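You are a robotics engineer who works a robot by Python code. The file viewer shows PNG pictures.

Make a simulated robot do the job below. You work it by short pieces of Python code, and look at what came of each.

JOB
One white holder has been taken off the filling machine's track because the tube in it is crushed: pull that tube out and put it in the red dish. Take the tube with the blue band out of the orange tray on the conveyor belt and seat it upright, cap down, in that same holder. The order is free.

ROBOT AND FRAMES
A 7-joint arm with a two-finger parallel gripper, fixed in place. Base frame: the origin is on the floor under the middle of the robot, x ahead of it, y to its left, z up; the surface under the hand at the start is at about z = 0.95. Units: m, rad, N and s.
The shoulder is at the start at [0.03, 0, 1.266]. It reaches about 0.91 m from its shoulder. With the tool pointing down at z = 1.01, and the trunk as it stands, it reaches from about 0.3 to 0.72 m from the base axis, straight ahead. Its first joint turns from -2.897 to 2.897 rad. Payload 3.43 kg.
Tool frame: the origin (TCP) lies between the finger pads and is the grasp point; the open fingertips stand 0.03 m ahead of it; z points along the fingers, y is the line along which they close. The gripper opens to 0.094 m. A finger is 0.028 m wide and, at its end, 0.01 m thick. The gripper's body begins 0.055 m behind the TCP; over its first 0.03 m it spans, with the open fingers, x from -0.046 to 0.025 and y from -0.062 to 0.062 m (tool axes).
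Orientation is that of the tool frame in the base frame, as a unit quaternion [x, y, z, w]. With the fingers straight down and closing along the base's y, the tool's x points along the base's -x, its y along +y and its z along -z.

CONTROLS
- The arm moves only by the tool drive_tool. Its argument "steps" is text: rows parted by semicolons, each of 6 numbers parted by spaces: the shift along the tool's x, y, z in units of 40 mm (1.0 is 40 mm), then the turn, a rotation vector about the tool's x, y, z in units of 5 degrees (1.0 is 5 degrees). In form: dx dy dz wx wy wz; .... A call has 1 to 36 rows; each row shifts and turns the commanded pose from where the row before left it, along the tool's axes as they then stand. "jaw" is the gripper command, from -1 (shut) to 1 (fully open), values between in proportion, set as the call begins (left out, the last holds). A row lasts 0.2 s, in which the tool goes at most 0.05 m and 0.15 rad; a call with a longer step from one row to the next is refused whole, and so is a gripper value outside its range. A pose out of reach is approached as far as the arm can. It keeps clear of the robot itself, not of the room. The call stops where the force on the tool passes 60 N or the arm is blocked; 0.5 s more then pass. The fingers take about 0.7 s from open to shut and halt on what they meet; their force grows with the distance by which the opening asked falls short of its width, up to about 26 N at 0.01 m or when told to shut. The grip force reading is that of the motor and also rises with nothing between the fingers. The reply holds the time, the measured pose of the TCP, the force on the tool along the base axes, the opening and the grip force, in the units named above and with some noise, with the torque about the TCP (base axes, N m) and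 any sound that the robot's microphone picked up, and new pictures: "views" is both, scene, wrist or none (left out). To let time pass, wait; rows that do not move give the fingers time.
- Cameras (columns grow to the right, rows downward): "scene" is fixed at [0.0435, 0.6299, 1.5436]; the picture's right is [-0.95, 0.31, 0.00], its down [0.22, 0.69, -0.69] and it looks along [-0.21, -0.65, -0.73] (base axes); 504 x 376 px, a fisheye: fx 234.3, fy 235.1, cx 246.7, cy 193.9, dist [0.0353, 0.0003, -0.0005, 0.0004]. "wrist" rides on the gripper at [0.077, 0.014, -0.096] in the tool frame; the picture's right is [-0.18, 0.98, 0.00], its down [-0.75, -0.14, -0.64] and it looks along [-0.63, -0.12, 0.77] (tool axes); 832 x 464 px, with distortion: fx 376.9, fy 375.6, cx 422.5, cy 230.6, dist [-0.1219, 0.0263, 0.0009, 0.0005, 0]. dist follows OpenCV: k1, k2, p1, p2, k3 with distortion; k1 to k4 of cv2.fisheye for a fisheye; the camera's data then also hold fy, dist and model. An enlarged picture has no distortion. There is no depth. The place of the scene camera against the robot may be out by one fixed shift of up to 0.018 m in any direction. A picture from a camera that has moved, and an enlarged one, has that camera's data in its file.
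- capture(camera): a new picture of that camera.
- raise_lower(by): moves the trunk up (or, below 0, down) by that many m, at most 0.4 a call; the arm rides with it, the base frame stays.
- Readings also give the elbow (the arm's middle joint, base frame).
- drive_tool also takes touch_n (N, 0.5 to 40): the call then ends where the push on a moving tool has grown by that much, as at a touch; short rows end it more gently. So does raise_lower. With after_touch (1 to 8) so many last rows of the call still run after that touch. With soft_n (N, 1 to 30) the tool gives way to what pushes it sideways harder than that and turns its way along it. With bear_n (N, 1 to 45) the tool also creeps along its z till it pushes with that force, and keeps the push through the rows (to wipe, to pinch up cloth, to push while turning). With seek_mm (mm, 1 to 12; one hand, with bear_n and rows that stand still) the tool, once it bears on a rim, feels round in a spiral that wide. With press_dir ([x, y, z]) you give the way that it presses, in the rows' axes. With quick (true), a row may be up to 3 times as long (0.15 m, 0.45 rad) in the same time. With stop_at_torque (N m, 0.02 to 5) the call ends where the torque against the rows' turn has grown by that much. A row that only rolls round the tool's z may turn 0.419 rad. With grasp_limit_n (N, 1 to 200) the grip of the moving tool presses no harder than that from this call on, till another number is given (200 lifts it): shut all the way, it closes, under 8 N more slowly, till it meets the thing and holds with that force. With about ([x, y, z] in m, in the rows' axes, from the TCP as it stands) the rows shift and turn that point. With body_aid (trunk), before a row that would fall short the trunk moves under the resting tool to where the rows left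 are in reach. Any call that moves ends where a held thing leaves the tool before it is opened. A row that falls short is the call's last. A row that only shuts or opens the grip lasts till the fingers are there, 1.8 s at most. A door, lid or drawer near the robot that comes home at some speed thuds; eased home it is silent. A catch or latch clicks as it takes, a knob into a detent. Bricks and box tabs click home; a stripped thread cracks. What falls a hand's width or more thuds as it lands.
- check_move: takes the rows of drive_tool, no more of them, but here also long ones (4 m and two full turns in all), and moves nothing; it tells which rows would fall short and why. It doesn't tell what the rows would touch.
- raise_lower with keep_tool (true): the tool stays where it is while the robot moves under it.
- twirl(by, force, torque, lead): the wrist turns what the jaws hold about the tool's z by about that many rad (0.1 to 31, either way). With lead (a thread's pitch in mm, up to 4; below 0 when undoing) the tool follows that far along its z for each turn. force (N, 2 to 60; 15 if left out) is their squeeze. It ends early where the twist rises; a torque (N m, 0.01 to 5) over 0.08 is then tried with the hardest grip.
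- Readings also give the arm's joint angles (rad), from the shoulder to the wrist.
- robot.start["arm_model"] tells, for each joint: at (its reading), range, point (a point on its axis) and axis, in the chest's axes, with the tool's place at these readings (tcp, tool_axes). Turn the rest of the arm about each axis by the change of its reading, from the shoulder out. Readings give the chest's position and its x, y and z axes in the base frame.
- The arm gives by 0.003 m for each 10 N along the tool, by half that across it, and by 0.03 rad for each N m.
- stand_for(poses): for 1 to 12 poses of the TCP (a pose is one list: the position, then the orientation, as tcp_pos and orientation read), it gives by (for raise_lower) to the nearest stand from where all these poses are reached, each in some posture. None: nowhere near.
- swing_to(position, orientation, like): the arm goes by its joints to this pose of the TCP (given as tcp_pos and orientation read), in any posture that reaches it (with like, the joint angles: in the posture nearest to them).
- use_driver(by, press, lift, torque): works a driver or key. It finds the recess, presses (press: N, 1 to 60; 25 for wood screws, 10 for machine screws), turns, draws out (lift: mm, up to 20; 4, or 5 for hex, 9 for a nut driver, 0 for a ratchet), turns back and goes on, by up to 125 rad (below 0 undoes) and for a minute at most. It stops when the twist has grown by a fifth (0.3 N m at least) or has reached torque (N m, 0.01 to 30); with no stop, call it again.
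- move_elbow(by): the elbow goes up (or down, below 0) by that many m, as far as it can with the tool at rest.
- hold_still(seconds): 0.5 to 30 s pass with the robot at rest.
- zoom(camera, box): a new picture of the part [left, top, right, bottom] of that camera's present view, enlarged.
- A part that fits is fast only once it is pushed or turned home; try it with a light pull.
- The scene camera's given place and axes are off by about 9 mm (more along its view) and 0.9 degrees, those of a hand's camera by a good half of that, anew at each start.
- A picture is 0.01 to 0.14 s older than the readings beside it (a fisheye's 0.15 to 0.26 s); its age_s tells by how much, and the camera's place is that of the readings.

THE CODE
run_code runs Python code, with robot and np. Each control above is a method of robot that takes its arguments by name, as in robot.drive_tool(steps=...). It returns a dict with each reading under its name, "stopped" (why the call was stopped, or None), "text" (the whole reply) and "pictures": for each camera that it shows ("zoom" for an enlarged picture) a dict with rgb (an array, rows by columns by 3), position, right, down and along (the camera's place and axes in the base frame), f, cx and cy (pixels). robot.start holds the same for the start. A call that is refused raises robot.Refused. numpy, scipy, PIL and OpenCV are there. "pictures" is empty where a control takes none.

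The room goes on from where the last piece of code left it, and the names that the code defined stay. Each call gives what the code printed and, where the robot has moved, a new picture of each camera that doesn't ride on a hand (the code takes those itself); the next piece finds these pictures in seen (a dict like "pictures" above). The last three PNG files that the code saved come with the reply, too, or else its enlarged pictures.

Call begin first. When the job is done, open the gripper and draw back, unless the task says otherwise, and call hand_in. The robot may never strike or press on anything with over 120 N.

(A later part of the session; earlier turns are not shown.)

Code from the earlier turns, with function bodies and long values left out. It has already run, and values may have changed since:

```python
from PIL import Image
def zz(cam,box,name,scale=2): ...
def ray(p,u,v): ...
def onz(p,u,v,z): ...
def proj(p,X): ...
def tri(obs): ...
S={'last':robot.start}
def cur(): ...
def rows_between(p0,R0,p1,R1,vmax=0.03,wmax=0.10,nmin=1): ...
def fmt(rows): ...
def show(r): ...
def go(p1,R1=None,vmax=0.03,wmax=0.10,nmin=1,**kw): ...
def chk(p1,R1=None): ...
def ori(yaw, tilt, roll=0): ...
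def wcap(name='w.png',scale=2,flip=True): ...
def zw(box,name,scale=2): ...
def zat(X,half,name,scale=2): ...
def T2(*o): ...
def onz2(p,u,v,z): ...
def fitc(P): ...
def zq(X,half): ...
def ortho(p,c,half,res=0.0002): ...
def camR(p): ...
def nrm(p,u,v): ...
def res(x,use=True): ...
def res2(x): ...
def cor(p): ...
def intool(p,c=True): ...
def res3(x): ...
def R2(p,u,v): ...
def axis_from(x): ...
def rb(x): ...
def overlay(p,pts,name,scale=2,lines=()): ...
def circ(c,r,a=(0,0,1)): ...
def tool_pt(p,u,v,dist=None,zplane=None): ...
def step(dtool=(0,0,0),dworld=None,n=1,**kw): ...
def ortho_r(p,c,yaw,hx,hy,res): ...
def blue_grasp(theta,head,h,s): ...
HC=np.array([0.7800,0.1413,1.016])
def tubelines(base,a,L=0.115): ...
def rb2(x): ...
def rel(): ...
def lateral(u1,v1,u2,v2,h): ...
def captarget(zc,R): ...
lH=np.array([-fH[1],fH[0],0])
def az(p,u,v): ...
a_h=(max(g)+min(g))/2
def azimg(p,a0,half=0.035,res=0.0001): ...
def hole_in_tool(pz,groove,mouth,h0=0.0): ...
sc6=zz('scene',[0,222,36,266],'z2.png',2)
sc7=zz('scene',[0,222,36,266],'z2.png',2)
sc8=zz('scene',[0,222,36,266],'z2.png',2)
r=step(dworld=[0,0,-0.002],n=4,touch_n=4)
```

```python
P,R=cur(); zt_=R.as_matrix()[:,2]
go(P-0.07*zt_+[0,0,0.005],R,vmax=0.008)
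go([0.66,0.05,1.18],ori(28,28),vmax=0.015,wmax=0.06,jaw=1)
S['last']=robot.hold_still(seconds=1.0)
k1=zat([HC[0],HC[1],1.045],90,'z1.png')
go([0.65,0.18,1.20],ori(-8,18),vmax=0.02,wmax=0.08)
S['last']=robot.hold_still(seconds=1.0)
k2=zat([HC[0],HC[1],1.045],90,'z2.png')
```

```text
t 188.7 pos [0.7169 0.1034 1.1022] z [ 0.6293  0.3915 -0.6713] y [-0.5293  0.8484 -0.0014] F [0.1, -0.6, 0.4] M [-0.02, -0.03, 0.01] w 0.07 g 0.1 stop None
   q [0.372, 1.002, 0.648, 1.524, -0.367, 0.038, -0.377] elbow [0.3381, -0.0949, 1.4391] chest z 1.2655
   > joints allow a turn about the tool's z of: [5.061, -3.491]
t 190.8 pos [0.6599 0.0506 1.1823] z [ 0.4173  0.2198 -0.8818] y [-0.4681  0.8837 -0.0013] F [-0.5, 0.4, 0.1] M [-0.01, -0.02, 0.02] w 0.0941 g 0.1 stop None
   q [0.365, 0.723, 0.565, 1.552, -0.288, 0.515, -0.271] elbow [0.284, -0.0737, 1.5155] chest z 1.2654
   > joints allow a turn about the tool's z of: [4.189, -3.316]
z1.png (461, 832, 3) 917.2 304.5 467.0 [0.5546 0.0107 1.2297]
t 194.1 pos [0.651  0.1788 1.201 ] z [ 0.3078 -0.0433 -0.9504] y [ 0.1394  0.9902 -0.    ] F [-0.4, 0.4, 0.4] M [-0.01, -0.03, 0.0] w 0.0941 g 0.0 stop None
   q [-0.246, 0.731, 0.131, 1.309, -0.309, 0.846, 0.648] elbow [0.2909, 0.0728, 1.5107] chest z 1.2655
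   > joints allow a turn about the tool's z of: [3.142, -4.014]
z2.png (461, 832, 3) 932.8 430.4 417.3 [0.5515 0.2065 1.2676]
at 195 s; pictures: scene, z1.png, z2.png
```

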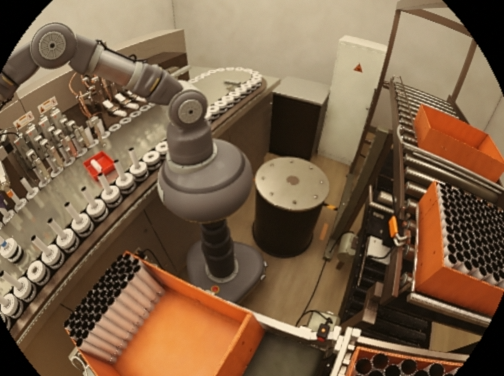

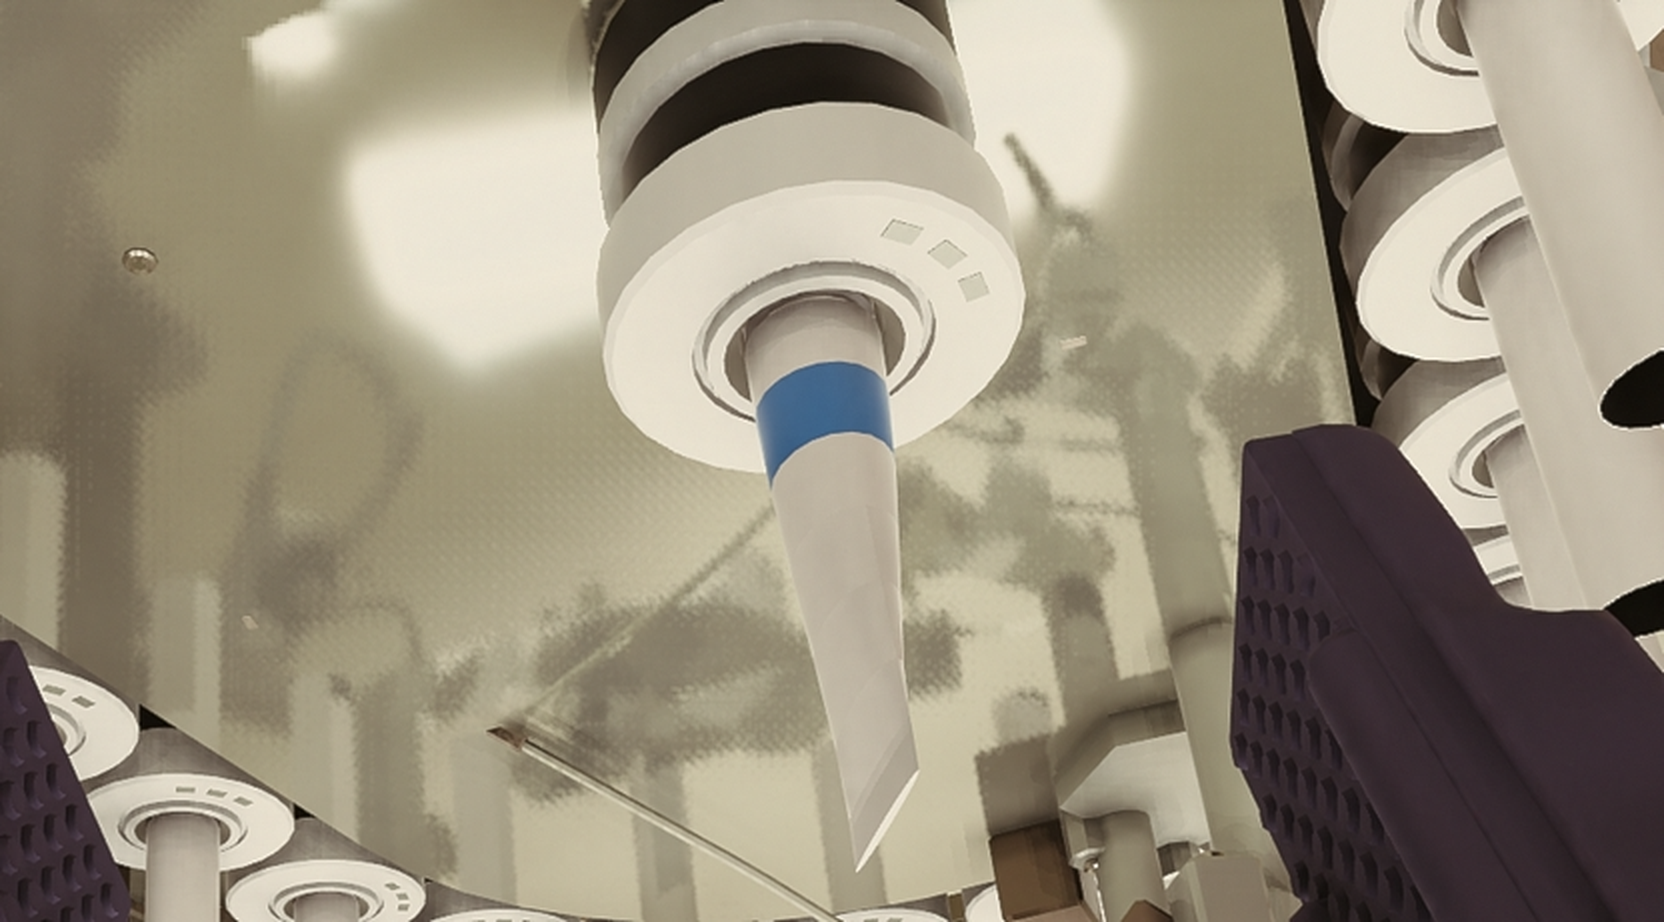

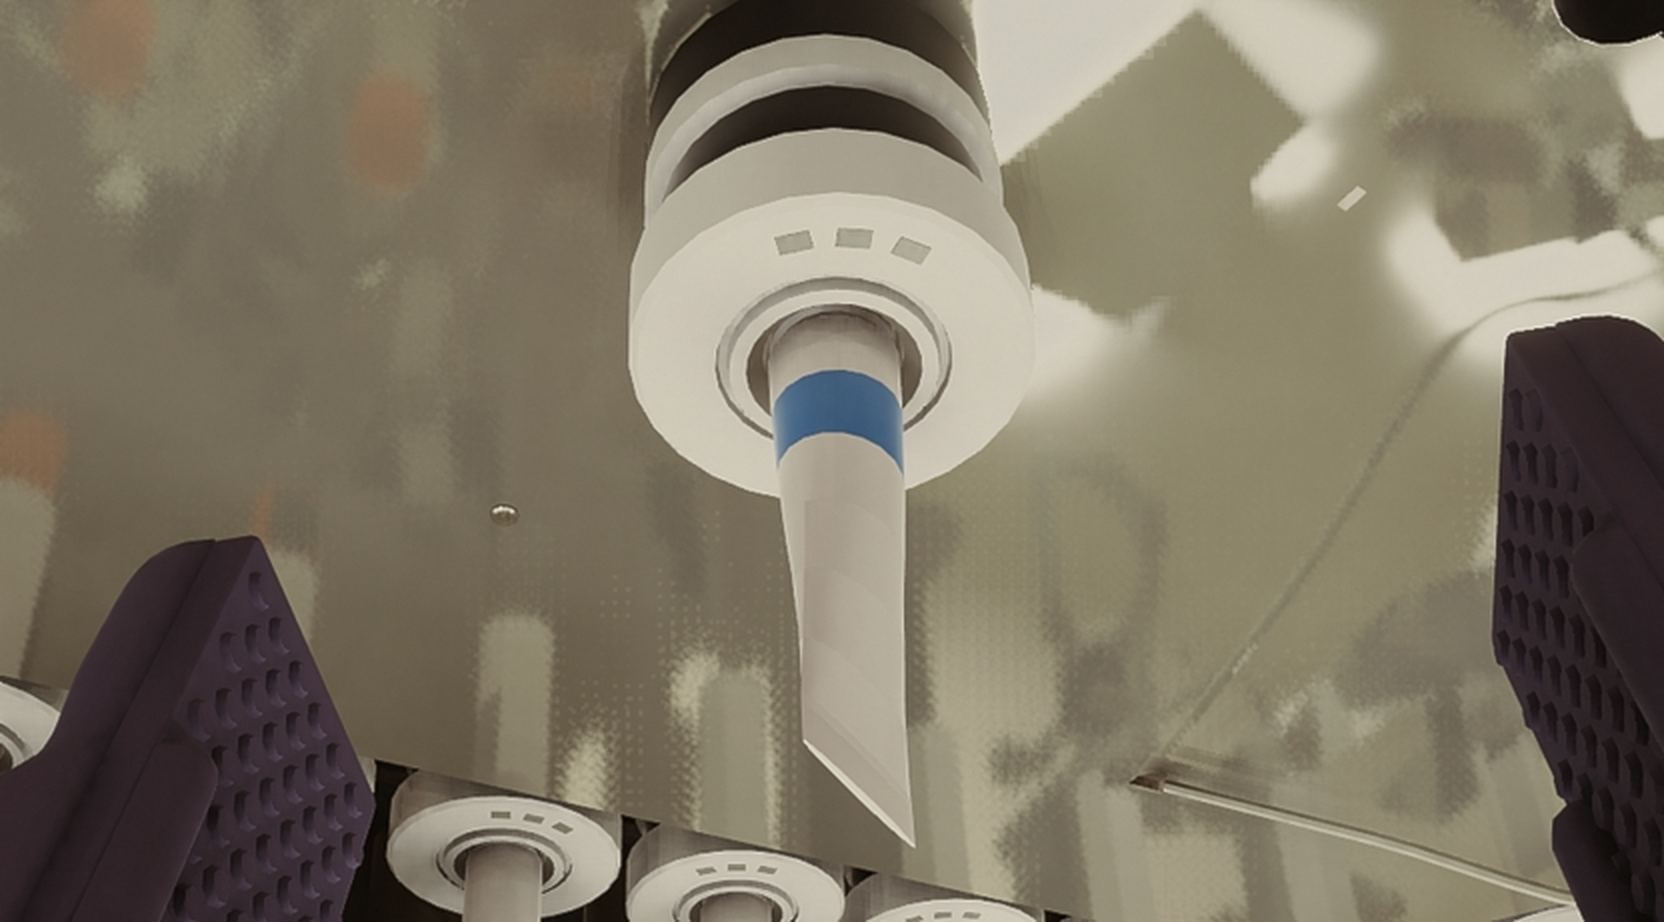

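```python
ka,kb=cor(k1),cor(k2)
s1,e1_=T2((ka,918,771),(kb,804,741)); s2,e2_=T2((ka,857,872),(kb,915,848))
m=[T2((ka,*a),(kb,*b))[0] for a,b in [((902,231),(793,242)),((946,253),(854,238)),((973,287),(911,250))]]
print('seal',s1,s2,e1_,e2_,'marks',m)
zt=np.mean(m,0)[2]
hc=fitc([onz2(kb,u,v,zt) for u,v in [(716,362),(835,277),(952,362),(905,432),(772,437),(755,302),(915,302)]]); print('holder',hc,zt)
mid=(s1+s2)/2; print('top above holder',mid[2]-zt,'lean deg',np.degrees(np.arctan2(np.linalg.norm(mid[:2]-hc[0]),0.112)))
go([0.52,-0.02,1.26],ori(0,0),vmax=0.025)
S['last']=robot.hold_still(seconds=2.0); show(S['last'])
_=zz('scene',[0,140,130,280],'z1.png',2)
_=zz('scene',[50,236,270,376],'z2.png',1.5)
p=wcap('w.png',1)
```

```text
seal [0.7618 0.1374 1.1086] [0.7962 0.1443 1.1086] [0.0006, 0.0006] [0.0007, 0.0007] marks [array([0.7496, 0.1432, 1.0163]), array([0.7526, 0.1529, 1.0159]), array([0.7584, 0.1612, 1.016 ])]
holder (array([0.7796, 0.1406]), np.float64(0.0209), np.float64(0.0005)) 1.016080508923233
top above holder 0.09254399574565664 lean deg 0.3165567980086984
t 197.6 pos [ 0.5201 -0.0194  1.257 ] z [ 0.     0.004 -1.   ] y [0.006 1.    0.004] F [0.4, -0.4, 0.7] M [0.03, -0.04, -0.02] w 0.0941 g 0.0 stop None
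   q [0.215, 0.405, 0.227, 1.66, -0.096, 1.087, 0.044] elbow [0.2037, -0.0313, 1.5875] chest z 1.2655
   > joints allow a turn about the tool's z of: [3.84, -3.84]
t 199.6 pos [ 0.5203 -0.0194  1.257 ] z [-0.002  0.004 -1.   ] y [0.006 1.    0.004] F [0.3, -0.5, -0.2] M [0.03, -0.02, -0.02] w 0.0941 g 0.1 stop None
   q [0.213, 0.407, 0.225, 1.658, -0.098, 1.091, 0.045] elbow [0.2033, -0.0292, 1.5839] chest z 1.2655
   > mean force: [0.02, -0.11, 0.04]
z1.png {'position': array([0.0435, 0.6299, 1.5436]), 'right': array([-0.9515,  0.3078,  0.    ]), 'down': array([ 0.2242,  0.693 , -0.6852]), 'along': array([-0.2109, -0.652 , -0.7283]), 'f': 423.3, 'cx': 731.9, 'cy': 200.8, 'age_s': 0.211} (504, 504, 3)
z2.png {'position': array([0.0435, 0.6299, 1.5436]), 'right': array([-0.9515,  0.3078,  0.    ]), 'down': array([ 0.2242,  0.693 , -0.6852]), 'along': array([-0.2109, -0.652 , -0.7283]), 'f': 325.1, 'cx': 464.1, 'cy': 8.2, 'age_s': 0.211} (504, 504, 3)
at 200 s; pictures: scene, z1.png, z2.png, w.png
```

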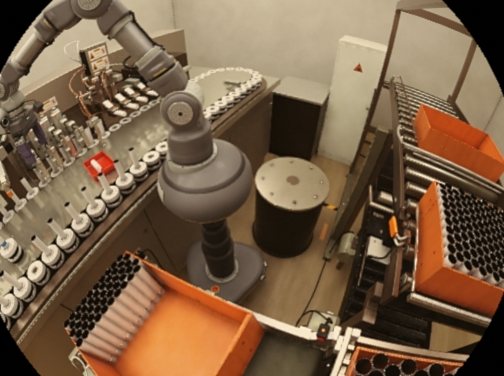

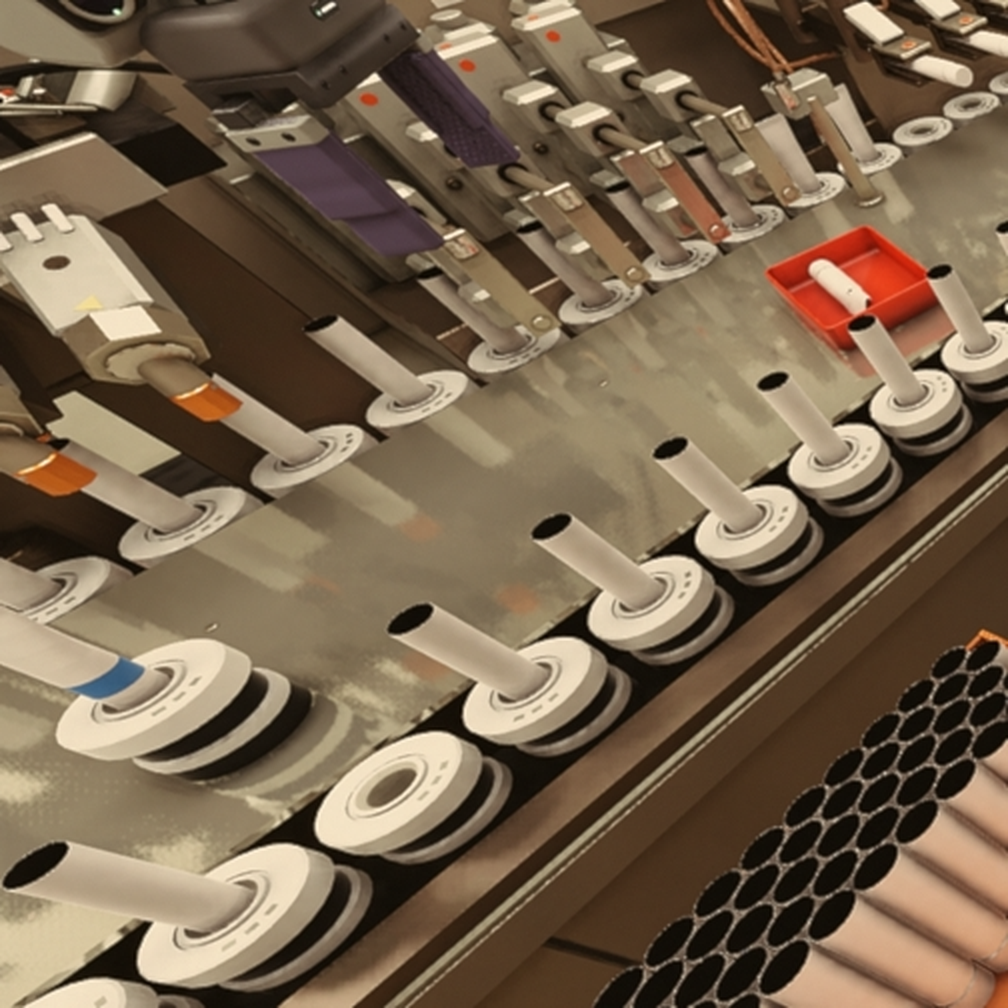

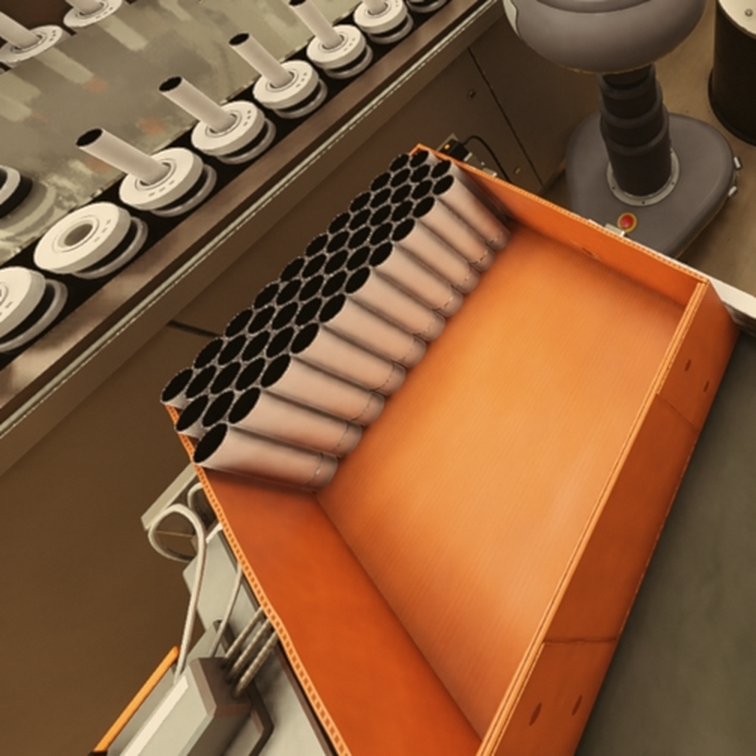

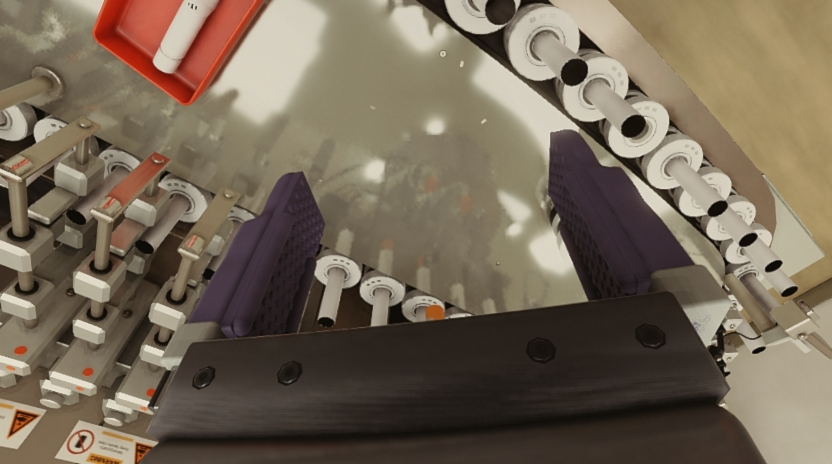

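Request:
hand_in()

```text
Handed in.
```

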